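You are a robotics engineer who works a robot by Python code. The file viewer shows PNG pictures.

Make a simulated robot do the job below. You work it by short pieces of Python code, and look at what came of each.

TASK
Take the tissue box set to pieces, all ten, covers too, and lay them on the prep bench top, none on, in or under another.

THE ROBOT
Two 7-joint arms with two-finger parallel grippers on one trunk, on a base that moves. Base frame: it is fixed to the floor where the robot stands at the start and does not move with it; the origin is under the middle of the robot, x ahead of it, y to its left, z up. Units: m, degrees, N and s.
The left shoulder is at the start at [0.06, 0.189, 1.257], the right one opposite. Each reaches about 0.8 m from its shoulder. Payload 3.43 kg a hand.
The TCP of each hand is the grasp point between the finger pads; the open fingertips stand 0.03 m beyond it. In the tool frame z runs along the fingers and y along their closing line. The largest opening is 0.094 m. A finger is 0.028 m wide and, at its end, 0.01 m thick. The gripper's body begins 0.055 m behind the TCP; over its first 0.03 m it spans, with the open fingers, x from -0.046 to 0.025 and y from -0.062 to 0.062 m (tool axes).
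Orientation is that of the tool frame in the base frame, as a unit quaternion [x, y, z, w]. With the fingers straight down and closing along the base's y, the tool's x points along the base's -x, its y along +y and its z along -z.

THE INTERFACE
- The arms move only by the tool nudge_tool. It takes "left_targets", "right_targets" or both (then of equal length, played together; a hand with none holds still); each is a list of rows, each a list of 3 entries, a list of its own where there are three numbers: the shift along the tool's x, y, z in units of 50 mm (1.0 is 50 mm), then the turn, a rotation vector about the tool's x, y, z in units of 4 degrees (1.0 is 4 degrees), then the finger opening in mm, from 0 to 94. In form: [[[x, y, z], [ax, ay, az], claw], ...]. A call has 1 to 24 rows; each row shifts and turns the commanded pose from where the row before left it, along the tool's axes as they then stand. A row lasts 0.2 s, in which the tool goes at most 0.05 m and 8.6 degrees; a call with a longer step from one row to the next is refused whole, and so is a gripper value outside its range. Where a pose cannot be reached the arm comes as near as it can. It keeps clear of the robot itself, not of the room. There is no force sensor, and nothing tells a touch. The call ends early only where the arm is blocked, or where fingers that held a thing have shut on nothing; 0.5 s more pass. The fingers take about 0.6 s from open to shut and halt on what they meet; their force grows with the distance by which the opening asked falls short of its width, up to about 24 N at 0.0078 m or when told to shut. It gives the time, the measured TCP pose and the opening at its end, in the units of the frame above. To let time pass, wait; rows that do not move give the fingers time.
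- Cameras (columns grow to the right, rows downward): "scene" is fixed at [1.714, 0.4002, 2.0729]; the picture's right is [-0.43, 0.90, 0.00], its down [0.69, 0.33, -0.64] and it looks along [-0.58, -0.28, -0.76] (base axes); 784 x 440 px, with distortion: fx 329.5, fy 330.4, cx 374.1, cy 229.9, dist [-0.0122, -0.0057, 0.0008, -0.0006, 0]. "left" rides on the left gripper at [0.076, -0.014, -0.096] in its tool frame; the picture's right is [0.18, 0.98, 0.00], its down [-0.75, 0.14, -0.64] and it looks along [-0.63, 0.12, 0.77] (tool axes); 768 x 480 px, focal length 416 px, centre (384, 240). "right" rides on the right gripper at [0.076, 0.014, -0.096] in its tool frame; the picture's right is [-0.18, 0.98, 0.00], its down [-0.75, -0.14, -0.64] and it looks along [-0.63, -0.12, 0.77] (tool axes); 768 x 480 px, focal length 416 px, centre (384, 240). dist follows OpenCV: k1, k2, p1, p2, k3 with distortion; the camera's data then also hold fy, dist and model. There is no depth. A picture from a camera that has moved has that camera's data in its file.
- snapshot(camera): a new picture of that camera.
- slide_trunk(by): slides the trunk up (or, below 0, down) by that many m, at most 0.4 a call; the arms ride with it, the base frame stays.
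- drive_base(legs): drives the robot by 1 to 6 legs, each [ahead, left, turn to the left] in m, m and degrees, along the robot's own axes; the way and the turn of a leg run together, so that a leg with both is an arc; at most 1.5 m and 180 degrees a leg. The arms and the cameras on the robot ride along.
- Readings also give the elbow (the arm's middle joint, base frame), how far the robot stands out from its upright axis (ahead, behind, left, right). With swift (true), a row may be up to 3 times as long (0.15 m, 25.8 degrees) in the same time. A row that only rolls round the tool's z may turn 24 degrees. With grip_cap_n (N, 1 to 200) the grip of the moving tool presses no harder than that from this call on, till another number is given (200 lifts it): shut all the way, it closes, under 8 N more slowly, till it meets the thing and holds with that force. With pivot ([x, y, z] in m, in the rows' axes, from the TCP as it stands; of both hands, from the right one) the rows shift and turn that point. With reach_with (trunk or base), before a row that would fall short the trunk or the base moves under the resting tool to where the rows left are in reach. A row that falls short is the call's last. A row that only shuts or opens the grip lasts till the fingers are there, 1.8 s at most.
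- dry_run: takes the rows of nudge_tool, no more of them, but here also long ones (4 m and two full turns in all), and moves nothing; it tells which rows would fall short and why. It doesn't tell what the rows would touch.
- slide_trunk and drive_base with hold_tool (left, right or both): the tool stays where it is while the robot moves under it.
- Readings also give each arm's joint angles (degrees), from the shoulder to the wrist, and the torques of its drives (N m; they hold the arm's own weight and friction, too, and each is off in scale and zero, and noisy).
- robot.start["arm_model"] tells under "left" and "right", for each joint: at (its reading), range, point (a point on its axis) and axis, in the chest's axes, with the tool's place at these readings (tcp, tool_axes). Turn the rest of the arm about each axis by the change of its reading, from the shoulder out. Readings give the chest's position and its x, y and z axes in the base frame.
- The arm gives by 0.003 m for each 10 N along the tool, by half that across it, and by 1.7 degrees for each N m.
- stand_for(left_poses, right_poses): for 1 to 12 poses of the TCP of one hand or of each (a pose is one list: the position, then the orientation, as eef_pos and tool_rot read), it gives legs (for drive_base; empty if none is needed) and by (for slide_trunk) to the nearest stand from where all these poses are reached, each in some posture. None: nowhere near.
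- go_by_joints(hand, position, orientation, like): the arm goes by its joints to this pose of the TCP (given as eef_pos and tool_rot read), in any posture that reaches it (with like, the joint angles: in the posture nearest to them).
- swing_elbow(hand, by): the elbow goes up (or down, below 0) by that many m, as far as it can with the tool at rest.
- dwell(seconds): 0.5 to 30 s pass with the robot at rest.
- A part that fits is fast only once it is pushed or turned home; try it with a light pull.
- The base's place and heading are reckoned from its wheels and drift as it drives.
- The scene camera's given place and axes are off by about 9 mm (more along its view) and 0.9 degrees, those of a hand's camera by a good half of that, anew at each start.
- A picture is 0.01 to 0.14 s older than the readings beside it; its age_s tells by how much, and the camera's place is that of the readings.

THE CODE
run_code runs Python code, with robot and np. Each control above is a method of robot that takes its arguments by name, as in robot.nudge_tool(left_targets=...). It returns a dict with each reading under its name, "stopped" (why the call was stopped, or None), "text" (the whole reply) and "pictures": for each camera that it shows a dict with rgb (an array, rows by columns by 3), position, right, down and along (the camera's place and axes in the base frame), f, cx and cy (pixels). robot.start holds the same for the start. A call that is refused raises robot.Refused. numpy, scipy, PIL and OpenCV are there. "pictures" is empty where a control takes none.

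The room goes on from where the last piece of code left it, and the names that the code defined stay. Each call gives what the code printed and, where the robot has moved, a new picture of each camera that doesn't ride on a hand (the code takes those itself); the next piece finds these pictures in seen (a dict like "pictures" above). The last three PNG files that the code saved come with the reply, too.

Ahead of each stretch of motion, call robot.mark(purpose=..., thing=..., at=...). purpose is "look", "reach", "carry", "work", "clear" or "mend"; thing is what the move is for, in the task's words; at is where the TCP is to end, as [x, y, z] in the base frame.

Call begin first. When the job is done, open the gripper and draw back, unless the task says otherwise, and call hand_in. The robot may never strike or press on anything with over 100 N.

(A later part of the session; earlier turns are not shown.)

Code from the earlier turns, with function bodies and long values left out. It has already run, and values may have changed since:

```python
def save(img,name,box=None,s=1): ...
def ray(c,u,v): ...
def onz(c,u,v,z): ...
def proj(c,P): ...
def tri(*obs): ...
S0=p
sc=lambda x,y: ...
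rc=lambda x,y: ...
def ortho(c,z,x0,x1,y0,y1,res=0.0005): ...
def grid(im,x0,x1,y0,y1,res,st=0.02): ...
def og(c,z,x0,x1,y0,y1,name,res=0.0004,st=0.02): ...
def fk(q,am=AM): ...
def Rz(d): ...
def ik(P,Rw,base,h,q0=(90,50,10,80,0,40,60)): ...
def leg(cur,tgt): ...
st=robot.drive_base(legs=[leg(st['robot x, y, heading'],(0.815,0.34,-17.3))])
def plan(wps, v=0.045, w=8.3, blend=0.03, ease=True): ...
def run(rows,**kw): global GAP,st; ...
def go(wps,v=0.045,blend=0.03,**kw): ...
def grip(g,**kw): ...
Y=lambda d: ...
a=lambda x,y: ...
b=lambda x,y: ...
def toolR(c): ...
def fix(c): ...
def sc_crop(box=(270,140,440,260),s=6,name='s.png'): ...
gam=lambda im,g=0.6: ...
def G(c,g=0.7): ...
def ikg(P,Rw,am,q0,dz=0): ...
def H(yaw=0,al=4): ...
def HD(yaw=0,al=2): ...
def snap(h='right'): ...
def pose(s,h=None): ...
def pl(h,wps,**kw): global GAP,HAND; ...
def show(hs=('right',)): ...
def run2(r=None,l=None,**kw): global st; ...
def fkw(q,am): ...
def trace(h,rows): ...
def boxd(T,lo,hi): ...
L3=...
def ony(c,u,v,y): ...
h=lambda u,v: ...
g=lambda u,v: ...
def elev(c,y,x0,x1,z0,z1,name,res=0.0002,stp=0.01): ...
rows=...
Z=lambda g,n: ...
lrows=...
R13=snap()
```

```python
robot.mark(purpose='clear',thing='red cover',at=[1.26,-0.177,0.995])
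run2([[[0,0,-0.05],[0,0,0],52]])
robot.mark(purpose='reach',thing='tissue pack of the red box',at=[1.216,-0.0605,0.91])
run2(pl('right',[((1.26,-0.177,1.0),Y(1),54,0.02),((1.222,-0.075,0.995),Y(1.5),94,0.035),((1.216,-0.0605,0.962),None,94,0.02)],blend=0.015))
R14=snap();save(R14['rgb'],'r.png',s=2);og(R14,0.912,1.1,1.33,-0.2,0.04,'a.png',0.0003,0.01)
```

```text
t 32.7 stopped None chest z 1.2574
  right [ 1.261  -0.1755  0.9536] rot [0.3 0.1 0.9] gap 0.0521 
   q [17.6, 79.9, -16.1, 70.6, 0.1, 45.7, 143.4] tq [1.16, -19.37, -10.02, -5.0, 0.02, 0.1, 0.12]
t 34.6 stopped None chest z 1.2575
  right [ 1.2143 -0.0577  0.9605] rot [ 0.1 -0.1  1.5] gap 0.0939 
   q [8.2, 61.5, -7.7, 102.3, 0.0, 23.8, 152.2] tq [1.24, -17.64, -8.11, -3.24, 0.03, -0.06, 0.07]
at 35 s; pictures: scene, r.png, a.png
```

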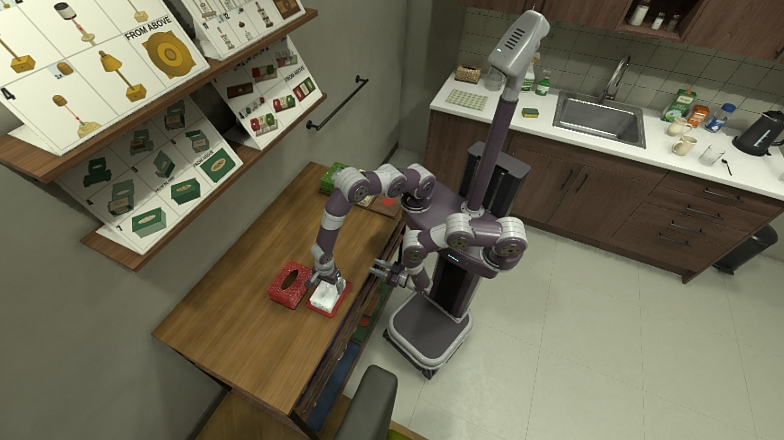

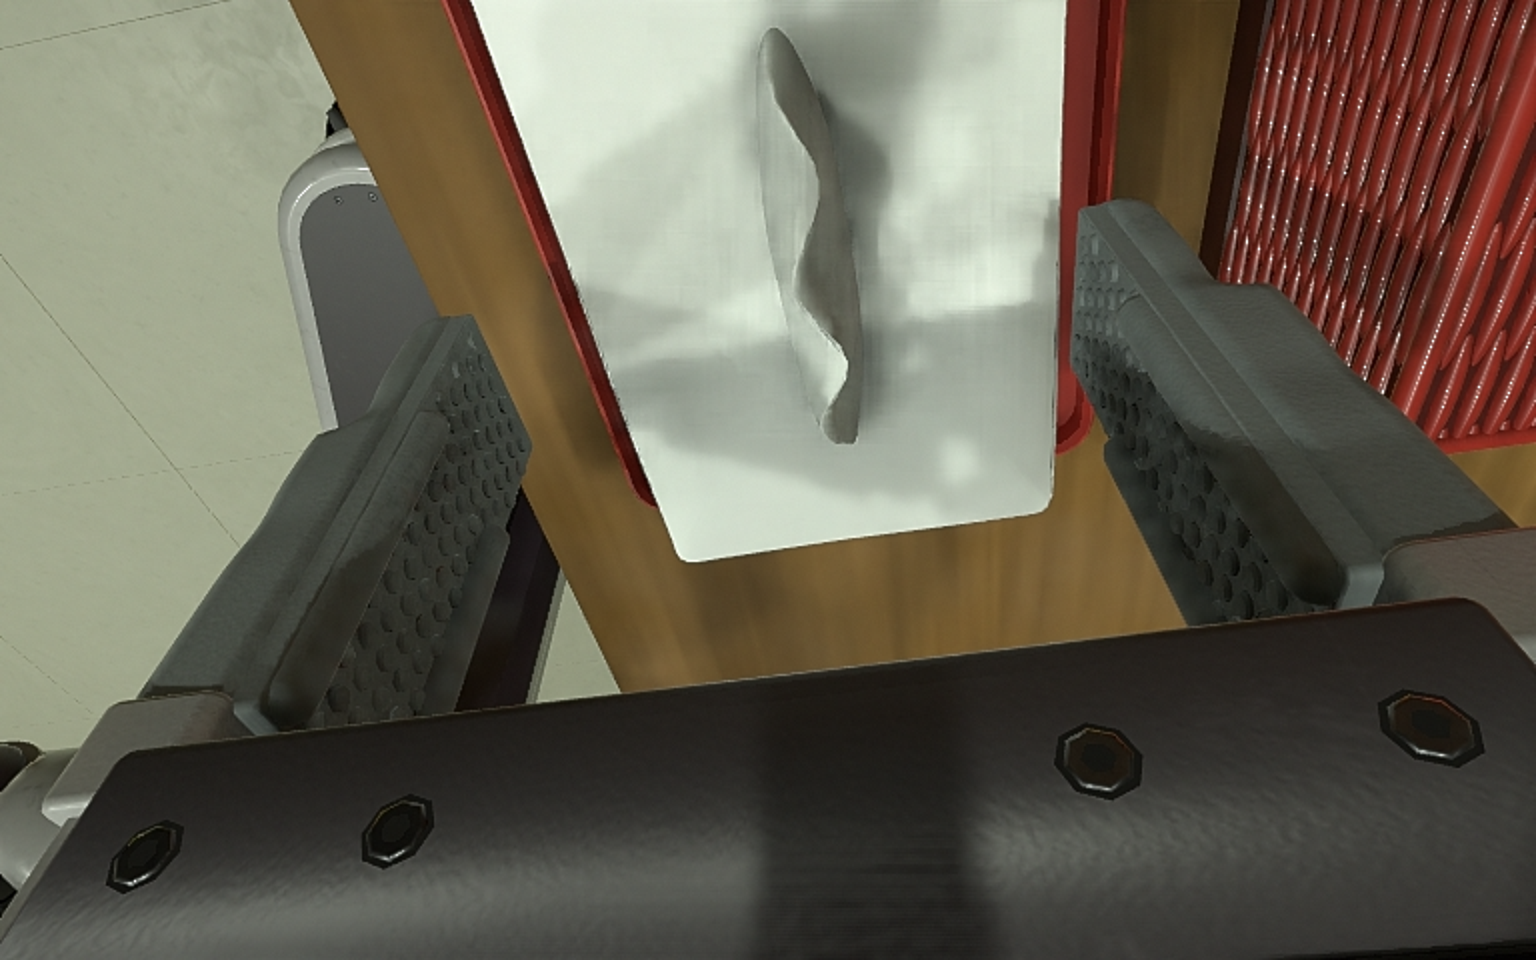

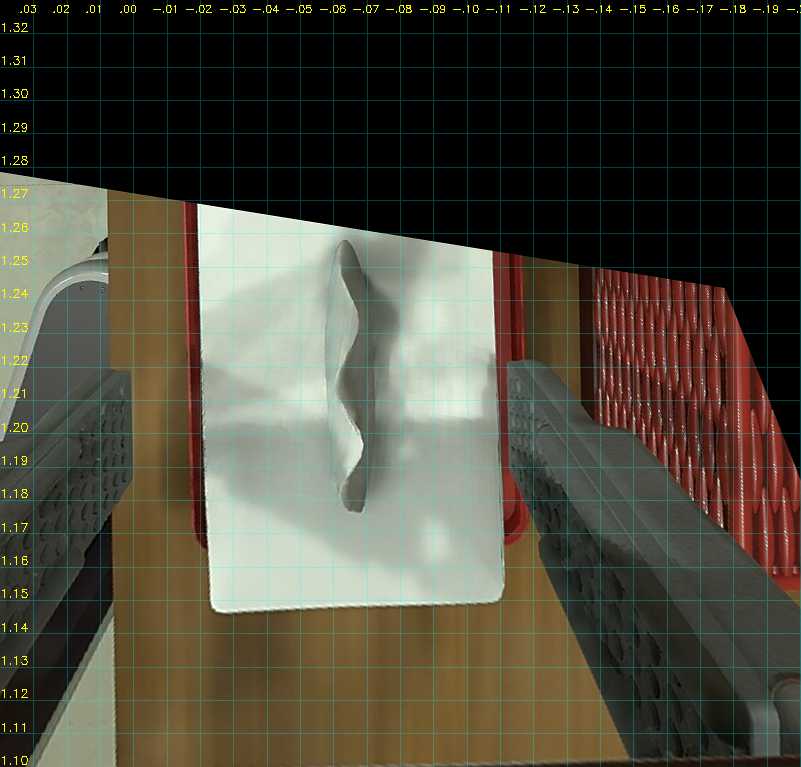

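```python
run2(pl('right',[((1.218,-0.0648,0.953),Y(2),94,0.007),((1.218,-0.0648,0.912),None,94,0.014)],blend=0.003))
R15=snap();save(R15['rgb'],'r.png',s=1.5)
```

```text
t 36.0 stopped None chest z 1.2577
  right [ 1.2189 -0.0667  0.913 ] rot [0.3 0.  1.9] gap 0.0939 
   q [9.2, 69.1, -6.5, 95.4, 0.7, 22.1, 150.2] tq [1.37, -17.71, -8.22, -3.49, -0.04, -0.07, 0.1]
at 36 s; pictures: scene, r.png
```

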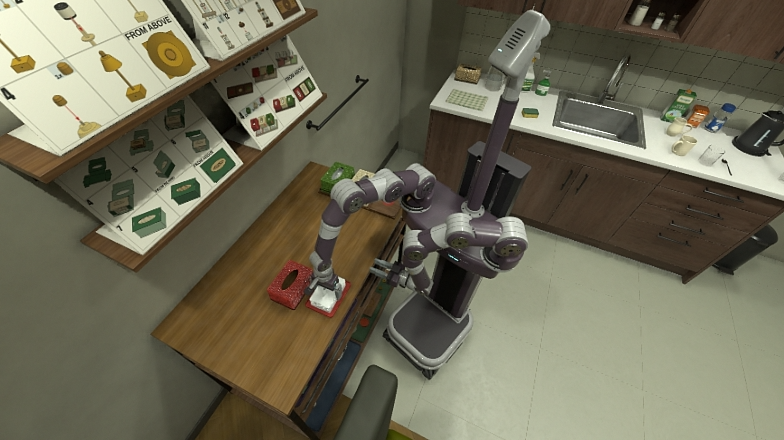

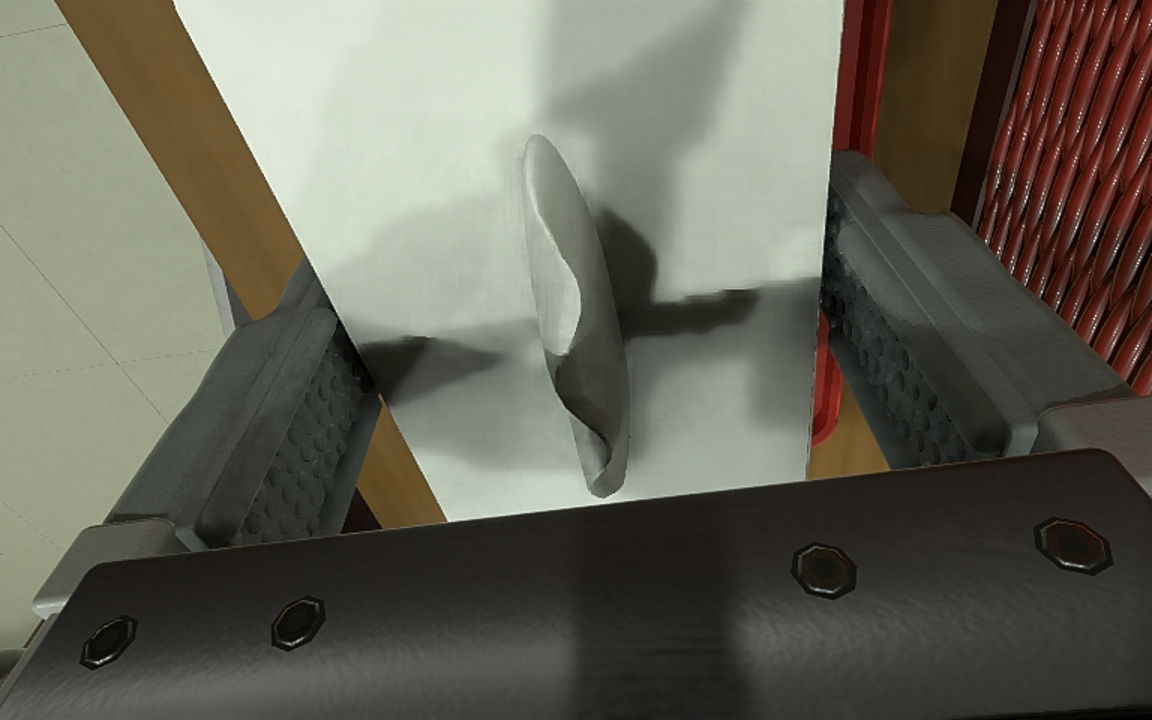

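```python
run2([[[0,-0.03,0],[0,0,0],90],[[0,0,0],[0,0,0],0]],grip_cap_n=10)
robot.mark(purpose='carry',thing='tissue pack of the red box',at=[1.095,-0.228,0.91])
run2(pl('right',[((1.2185,-0.065,0.94),None,0,0.014)]))
R16=snap();save(R16['rgb'],'r.png',s=1.5);sc_crop((260,230,400,340),7)
rows=pl('right',[((1.10,-0.10,0.95),Y(-35),0),((1.085,-0.20,0.948),Y(-78),0),((1.095,-0.228,0.935),Y(-89),0,0.03),((1.095,-0.228,0.9105),None,0,0.009)],blend=0.03)
print(len(rows),robot.dry_run(right_targets=rows)['text'])
```

```text
t 36.7 stopped None chest z 1.258
  right [ 1.2189 -0.0659  0.9128] rot [ 0.  -0.2  2.1] gap 0.0922 
   q [9.0, 68.9, -6.3, 95.8, 0.1, 21.4, 150.9] tq [1.54, -18.62, -8.77, -3.34, 0.08, 0.09, 0.0]
t 37.5 stopped None chest z 1.258
  right [ 1.2174 -0.0659  0.9392] rot [ 0.  -0.2  2.1] gap 0.0921 
   q [9.0, 64.6, -6.6, 98.5, 0.1, 23.2, 150.9] tq [1.83, -18.19, -8.23, -3.52, 0.01, -0.07, 0.03]
14 right hand would fall short: row 6, 7, 8, 9, 10, 11, 12 (row 6: joint 7 at its end (1 is at the shoulder); short by 0.016 m and 8.0 degrees; another posture of the arm reaches the last pose; with reach_with the robot looks for a place from which the rows are in reach)
at 38 s; pictures: scene, r.png, s.png
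```

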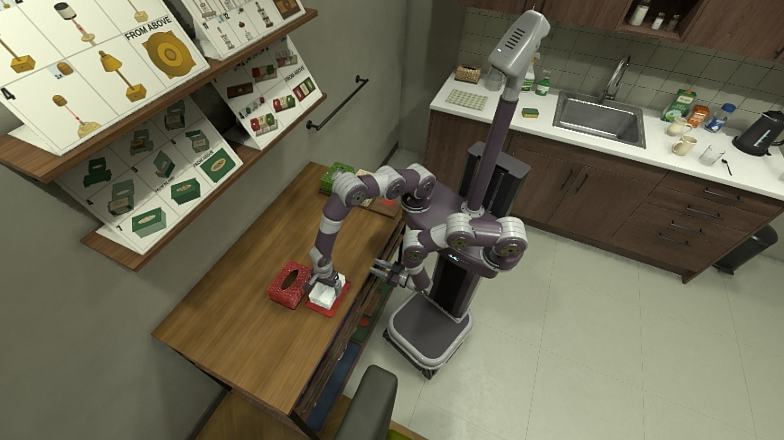

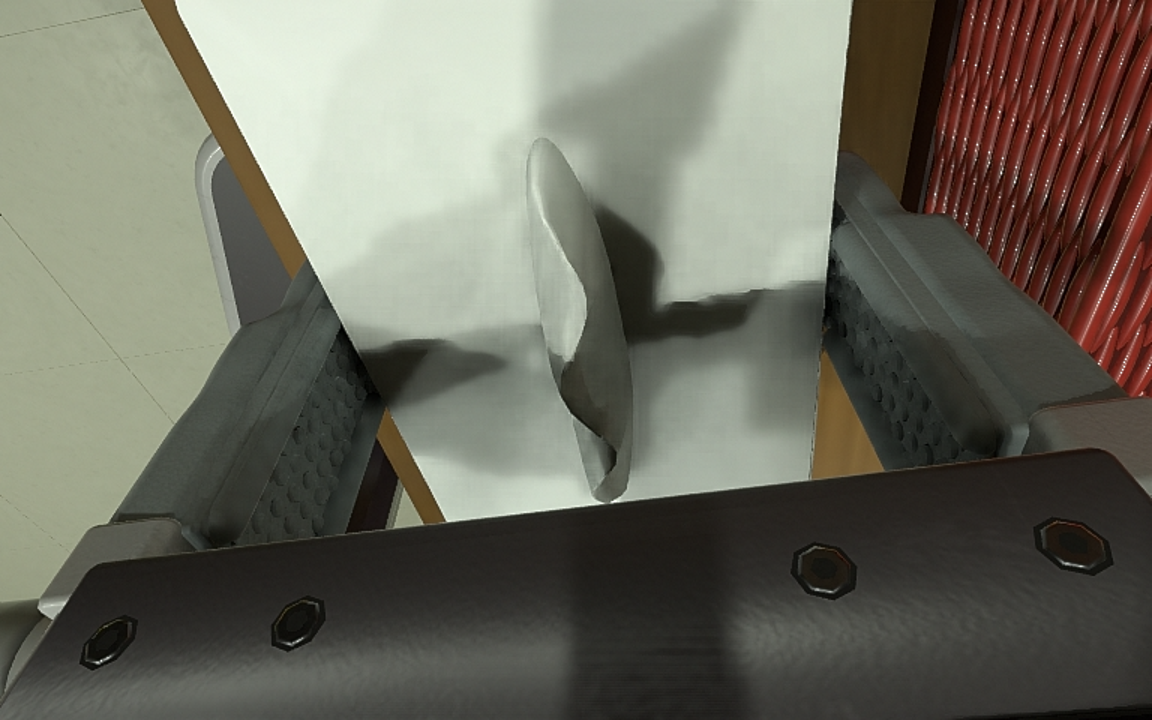

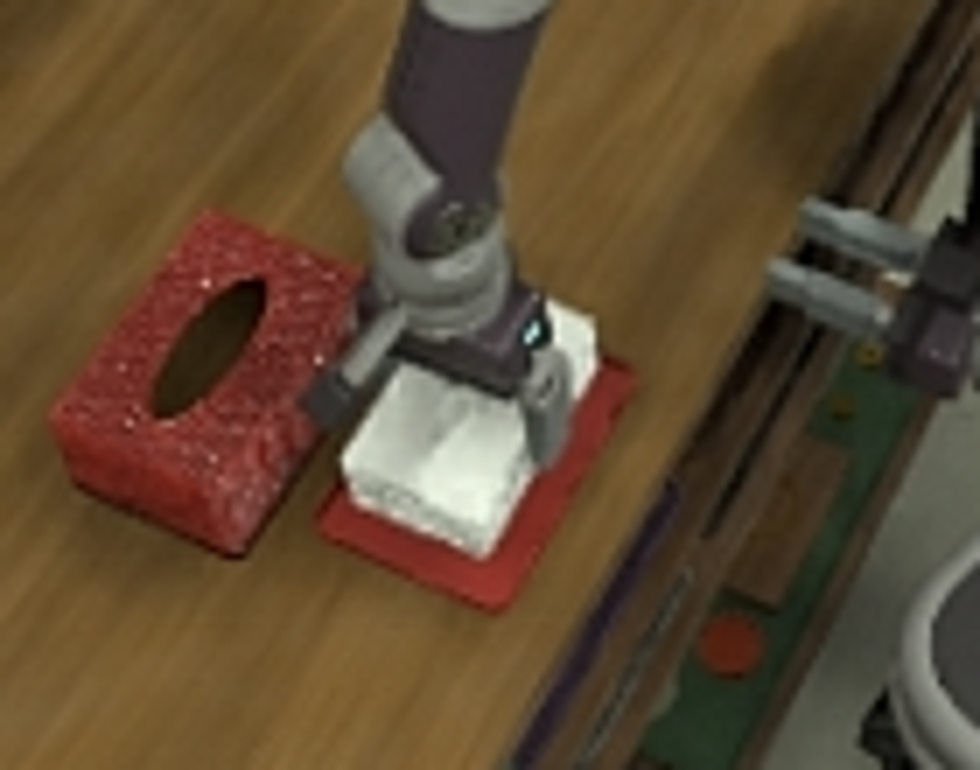

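```python
rows=pl('right',[((1.11,-0.10,0.948),Y(36),0),((1.09,-0.20,0.945),Y(80),0),((1.093,-0.228,0.93),Y(91),0,0.03),((1.093,-0.228,0.9105),None,0,0.008)],blend=0.03)
d=robot.dry_run(right_targets=rows);print(len(rows),d['text'])
if 'every row' in d['text']:
    run2(rows)
    R17=snap();save(R17['rgb'],'r.png',s=1.5);sc_crop((260,210,400,330),7)
    L7=snap('left');save(gam(L7['rgb']),'l.png')
```

```text
14 every row is in reach
t 40.9 stopped None chest z 1.2569
  right [ 1.0954 -0.2255  0.9115] rot [ 0.3  0.3 90.9] gap 0.0921 
   q [35.1, 68.9, -4.1, 91.4, -0.8, 23.8, 36.8] tq [1.38, -18.89, -8.71, -3.38, 0.02, 0.03, 0.06]
at 41 s; pictures: scene, r.png, s.png, l.png
```

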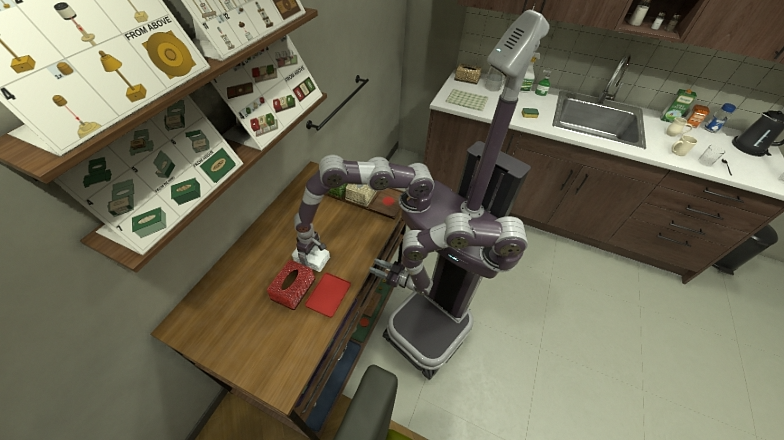

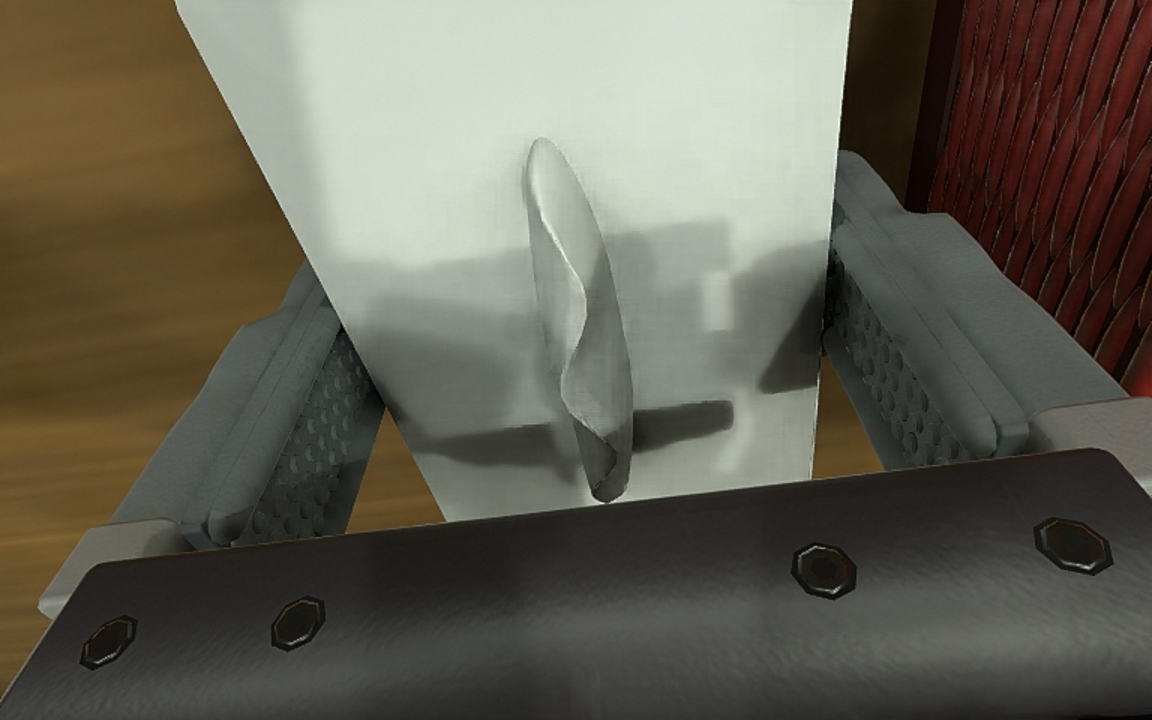

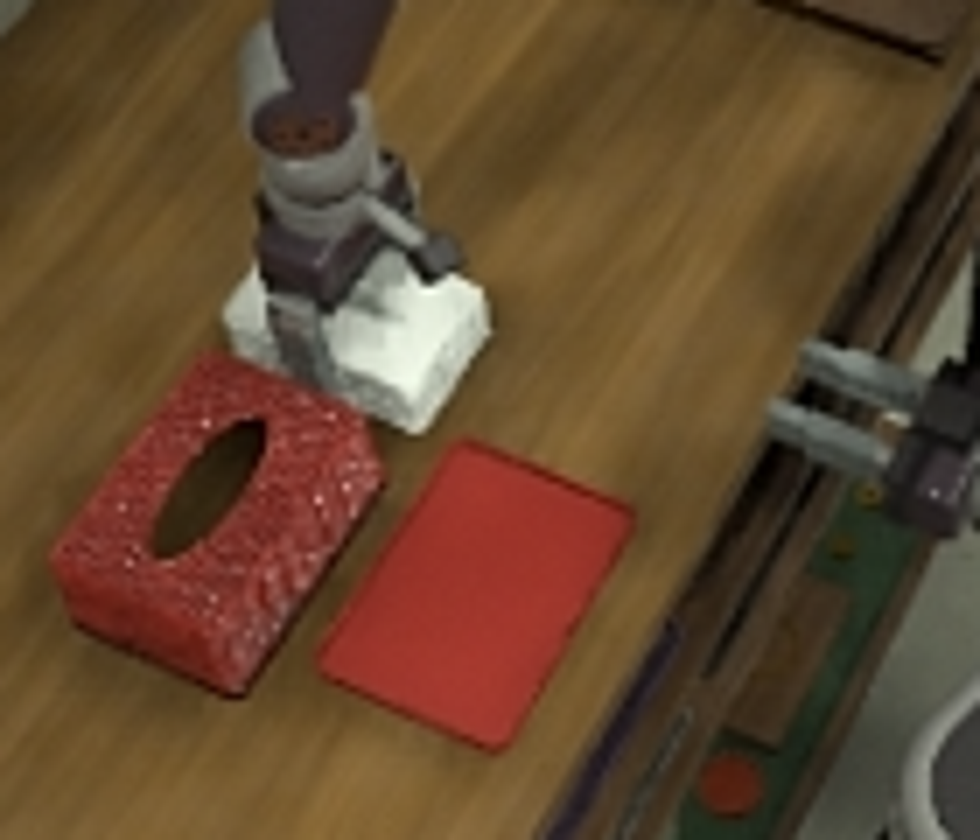

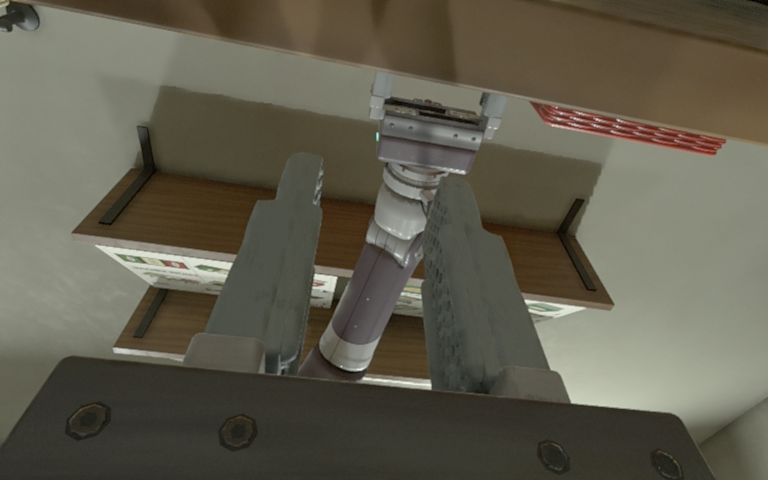

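```python
robot.mark(purpose='clear',thing='tissue pack of the red box',at=[1.095,-0.2255,0.98])
run2([[[0,0,0.04],[0,0,0],0],[[0,0,0],[0,0,0],94],[[0,0,0],[0,0,0],94]])
if st['right_finger_gap']>0.0933:
    P,Rm=pose(st)
    rows=pl('right',[((P[0],P[1],0.985),None,94,0.022),((0.86,-0.20,1.03),Y(40),80),((0.66,-0.174,1.025),Y(1),50,0.04),((0.628,-0.172,1.005),Y(1),50,0.02)],blend=0.02)
    d=robot.dry_run(right_targets=rows);print(len(rows),d['text'])
    if 'every row' in d['text']:
        robot.mark(purpose='reach',thing='cream cover',at=[0.628,-0.173,0.969])
        run2(rows)
R18=snap();save(R18['rgb'],'r.png',s=1.5);og(R18,0.955,0.52,0.70,-0.40,-0.10,'a.png',0.00025,0.01)
```

```text
t 41.5 stopped None chest z 1.257
  right [ 1.096  -0.2259  0.9091] rot [ 0.3  0.3 90.9] gap 0.0937 
   q [35.1, 69.3, -4.1, 91.0, -0.7, 23.9, 36.7] tq [1.34, -18.38, -8.32, -3.26, 0.02, 0.01, 0.08]
17 every row is in reach
t 45.9 stopped None chest z 1.2571
  right [ 0.6245 -0.1734  1.0047] rot [0.  0.1 1.1] gap 0.0522 
   q [105.3, 42.8, 4.3, 114.6, -0.1, 18.2, 55.7] tq [1.26, -14.7, -7.53, -3.01, -0.02, 0.01, 0.03]
at 46 s; pictures: scene, r.png, a.png
```

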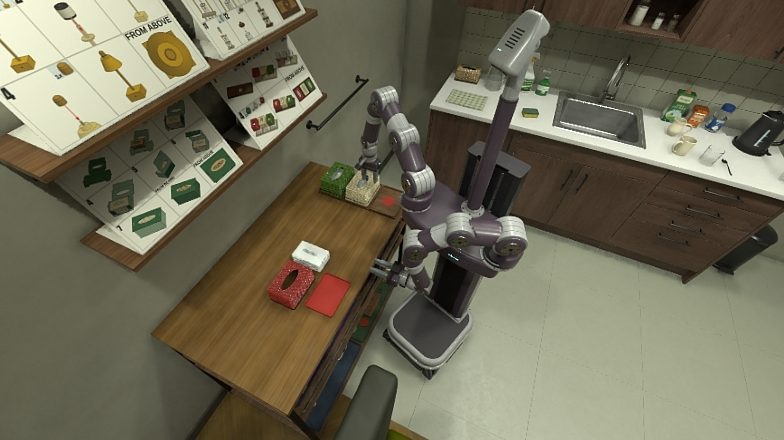

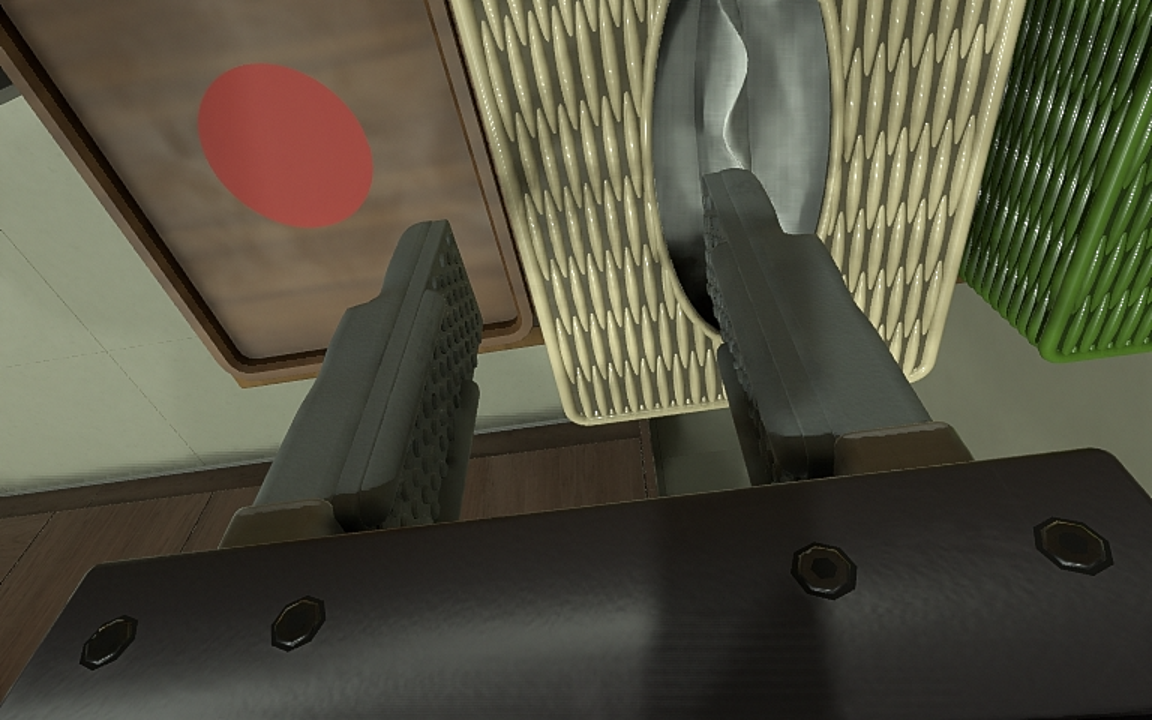

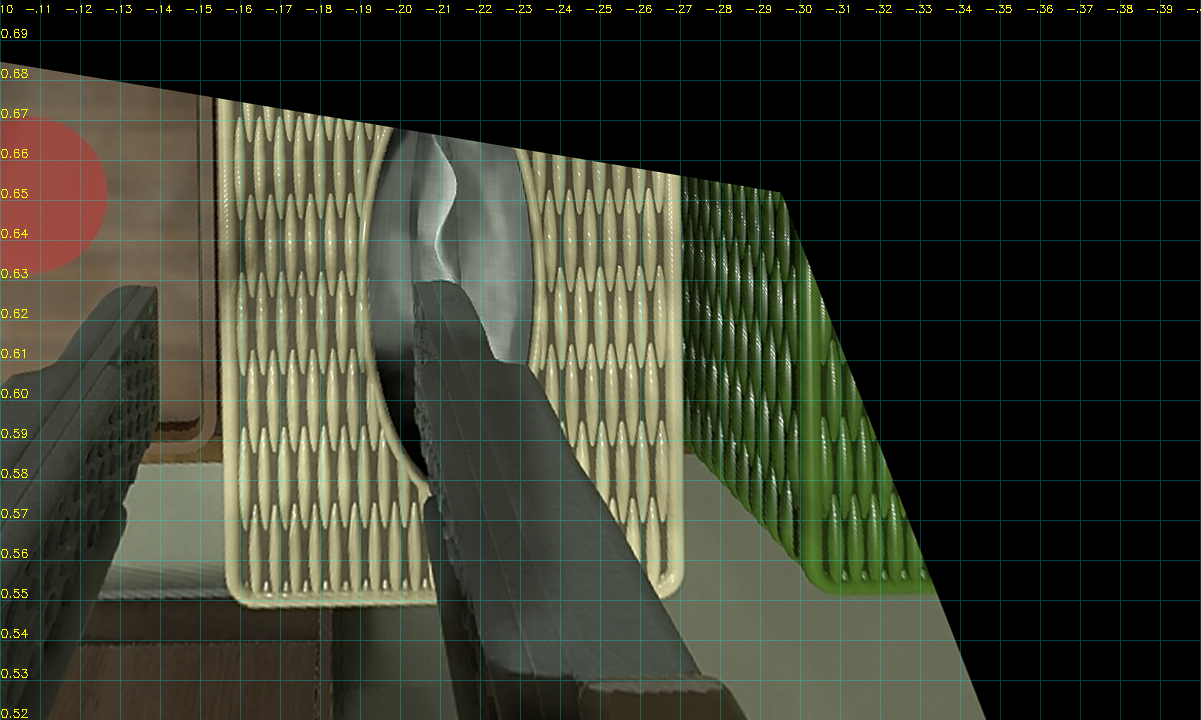

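```python
rows=pl('right',[((0.6275,-0.1725,0.992),Y(1),48,0.014),((0.6275,-0.1735,0.9695),None,47,0.012)],blend=0.005)
run2(rows+[[[0,0,0],[0,0,0],47],[[0,0,0],[0,0,0],0],[[0,0,0],[0,0,0],0]],grip_cap_n=200)
R19=snap();save(R19['rgb'],'r.png',s=1.5);PC=pose(st)[0]
```

```text
t 47.7 stopped None chest z 1.2571
  right [ 0.6295 -0.1736  0.9706] rot [-0.2 -0.3  0.9] gap 0.0373 
   q [105.1, 47.4, 6.4, 112.3, 1.5, 13.8, 54.5] tq [1.66, -15.39, -7.13, -2.09, 0.09, 0.1, 0.0]
at 48 s; pictures: scene, r.png
```

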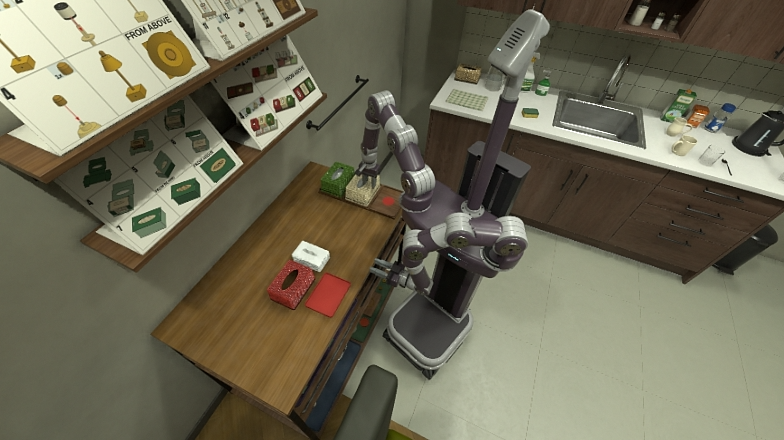

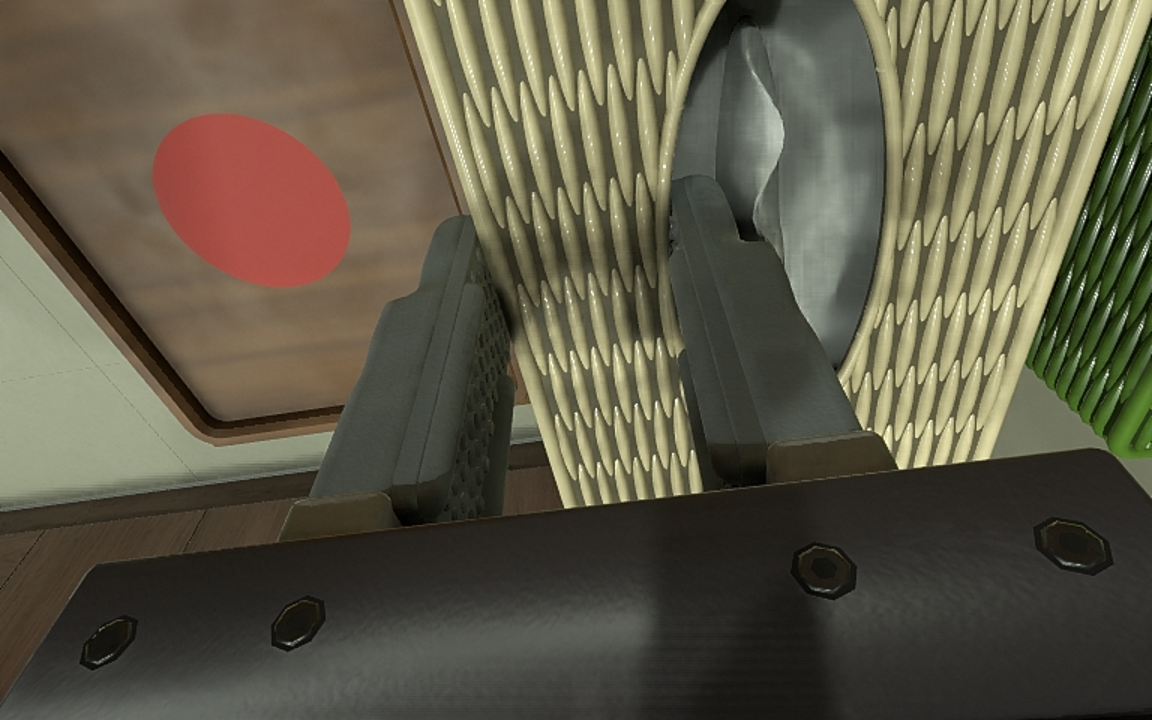

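```python
rows=pl('right',[((PC[0],PC[1]+0.001,1.003),Y(1),0,0.012),((0.88,-0.05,1.0),None,0,0.033),((1.02,-0.026,0.985),None,0,0.028),((1.02,-0.026,0.9585),None,0,0.008)],blend=0.012)
d=robot.dry_run(right_targets=rows);print(len(rows),d['text'])
if 'every row' in d['text']:
    robot.mark(purpose='carry',thing='cream tissue box (cover, pack and base)',at=[1.02,-0.026,0.9585])
    run2(rows)
    R20=snap();L8=snap('left');save(R20['rgb'],'r.png',s=1.5);save(gam(L8['rgb'],.8),'l.png',s=1.5);elev(L8,-0.001,0.90,1.14,0.85,0.97,'e.png')
```

```text
19 every row is in reach
t 52.9 stopped None chest z 1.2575
  right [ 1.0208 -0.0277  0.9588] rot [0.2 0.1 1. ] gap 0.0373 
   q [21.8, 37.6, 20.8, 128.8, -0.9, -7.1, 140.1] tq [1.24, -13.15, -6.12, -0.57, -0.06, 0.02, 0.07]
at 53 s; pictures: scene, r.png, l.png, e.png
```

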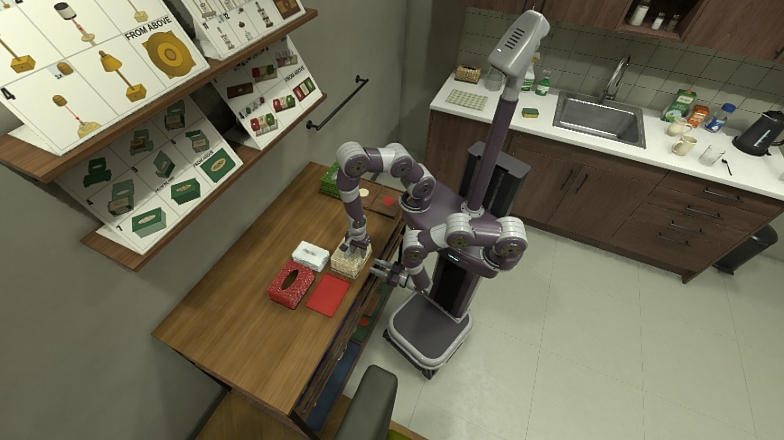

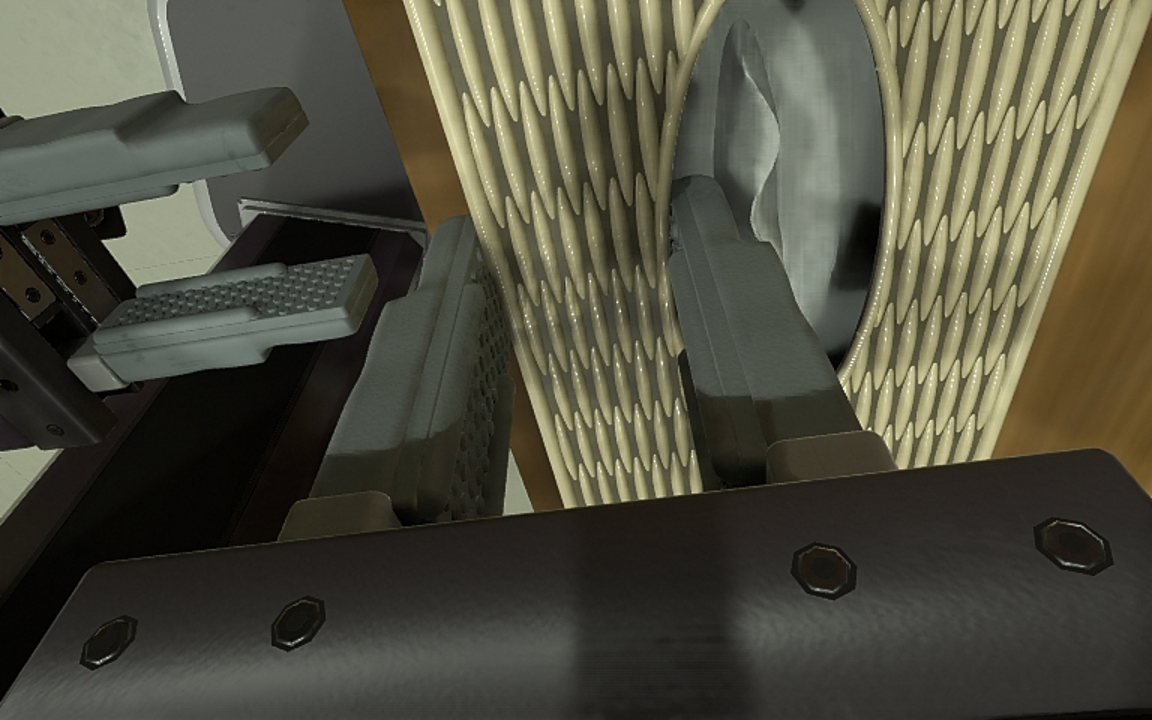

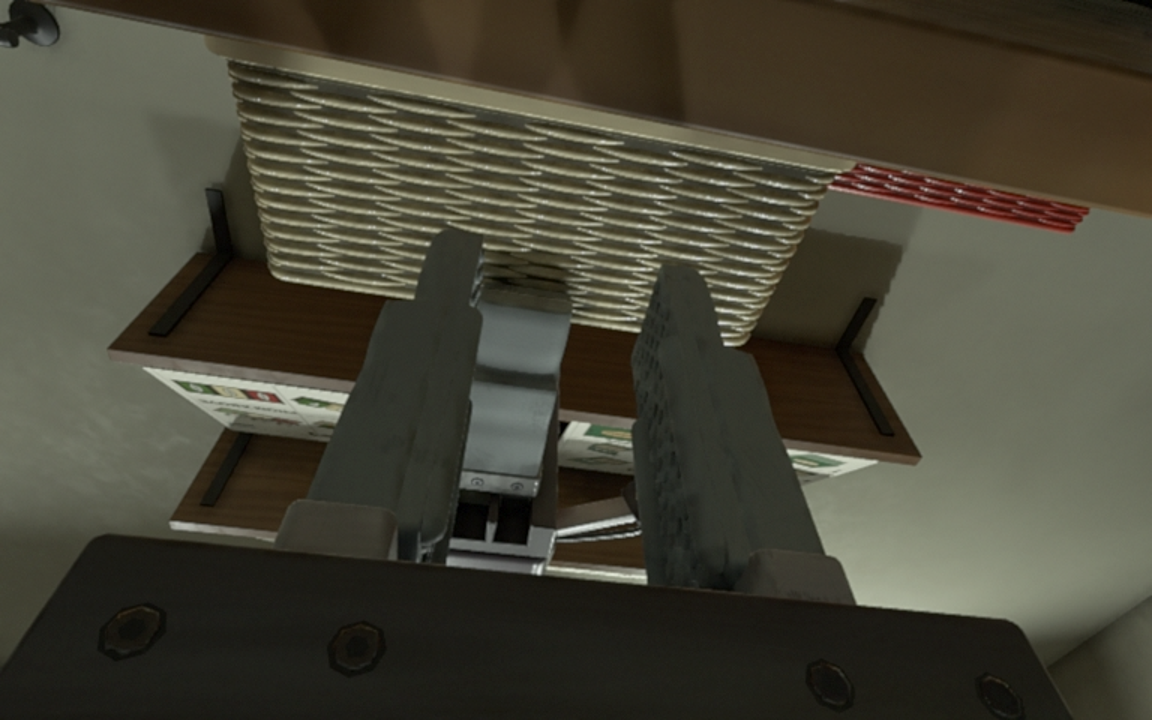

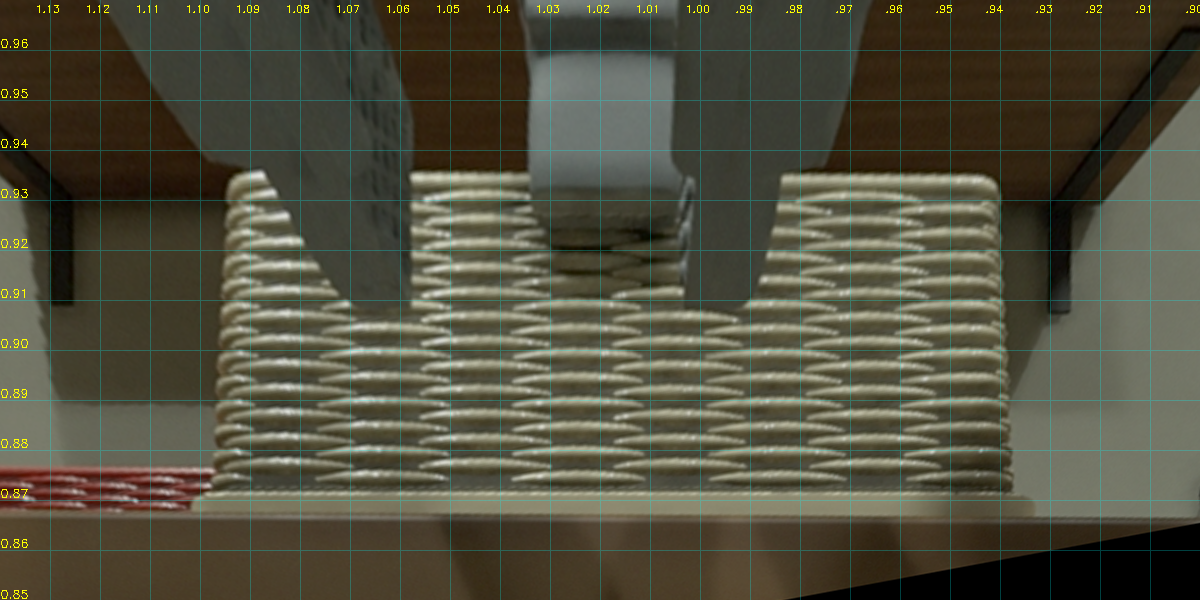

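```python
robot.mark(purpose='reach',thing='cream base',at=[1.019,0.022,0.886])
lrows=pl('left',[((1.02,0.036,0.895),HD(1,0),36,0.018),((1.019,0.0228,0.891),None,36,0.006),((1.019,0.0218,0.8862),None,36,0.004)],blend=0.004)
d=robot.dry_run(left_targets=lrows);print(d['text'])
if 'every row' in d['text']:
    run2([[[0,0,0.02],[0,0,0],0]],lrows)
    R21=snap();L9=snap('left');save(R21['rgb'],'r.png',s=1.5);save(gam(L9['rgb'],.7),'l.png',s=1.5)
```

```text
every row is in reach
t 55.0 stopped None chest z 1.2537
  right [ 1.0213 -0.0279  0.9576] rot [-0.2 -0.1  0.9] gap 0.0373 
   q [21.6, 39.9, 16.2, 131.9, 0.9, -8.4, 138.6] tq [0.31, -12.28, -4.92, 0.52, 0.0, 0.76, -0.03]
  left [1.0169 0.0228 0.8875] rot [-0.1 -0.   1. ] gap 0.0376 
   q [-57.4, 95.5, 11.4, 85.9, -13.9, -102.6, -3.1] tq [-1.1, -10.46, -5.68, -1.66, -0.2, -0.81, 0.1]
at 55 s; pictures: scene, r.png, l.png
```

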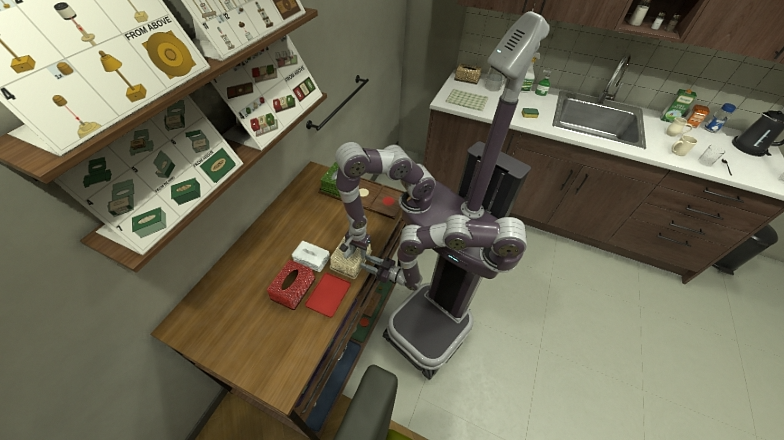

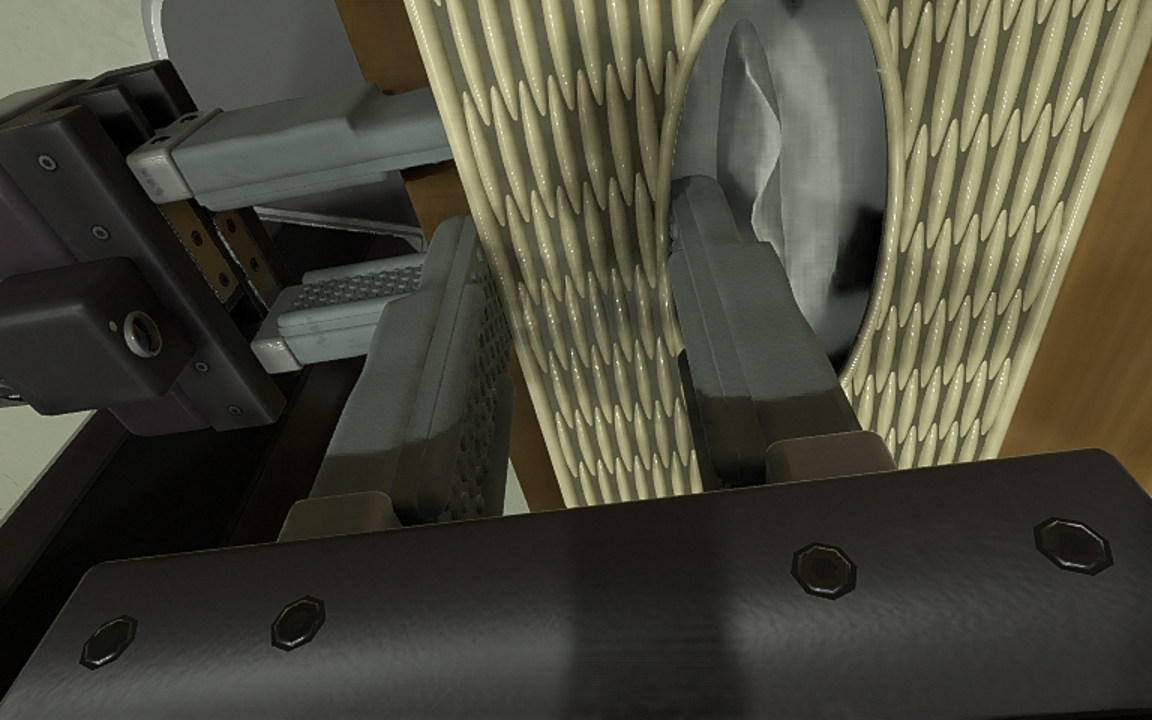

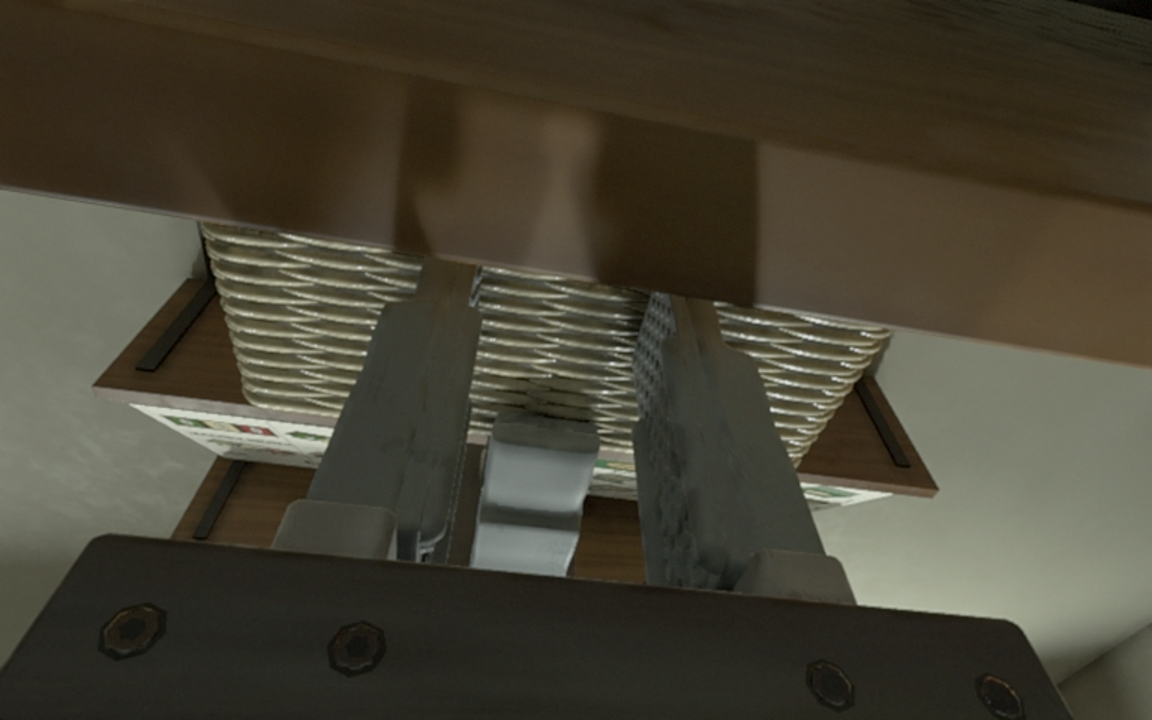

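```python
robot.mark(purpose='work',thing='cream cover',at=[1.021,-0.028,0.975])
run2(pl('right',[((1.0213,-0.0279,0.975),None,0,0.003)]))
R22=snap();L10=snap('left');save(R22['rgb'],'r.png',s=1.5);save(gam(L10['rgb'],.7),'l.png',s=1.5);show(['left'])
rows=pl('right',[((1.021,-0.029,1.048),Y(1),0,0.02),((1.04,-0.342,1.042),None,0,0.035),((1.04,-0.342,0.975),None,0,0.025),((1.04,-0.342,0.9555),None,0,0.007)],blend=0.012)
print(len(rows),robot.dry_run(right_targets=rows)['text'])
print('shelf front corners',tri((L8,110/1.5,348/1.5),(S0,327,95)),tri((L8,921/1.5,457/1.5),(S0,136,270)),tri((L8,921/1.5,457/1.5),(L3,526,291)))
```

```text
t 56.5 stopped None chest z 1.2537
  right [ 1.0207 -0.0262  0.9731] rot [0.  0.1 1. ] gap 0.0368 
   q [21.5, 36.8, 15.1, 133.6, 1.1, -5.6, 138.5] tq [0.89, -12.83, -5.34, -0.28, 0.05, 0.12, -0.01]
t 56.5 stopped None chest z 1.2537
  left [1.0169 0.0213 0.8872] rot [0.  0.1 1. ] gap 0.0376 
   q [-57.5, 95.4, 11.4, 85.9, -13.8, -102.4, -2.8] tq [-0.46, -9.74, -5.24, -1.31, -0.07, -1.42, 0.05]
18 every row is in reach
shelf front corners (array([ 0.5733, -0.3875,  1.3535]), [0.011, 0.011]) (array([ 1.5643, -0.3689,  1.3408]), [0.0091, 0.0091]) (array([ 1.5791, -0.3733,  1.3426]), [0.0005, 0.0005])
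at 56 s; pictures: scene, r.png, l.png
```

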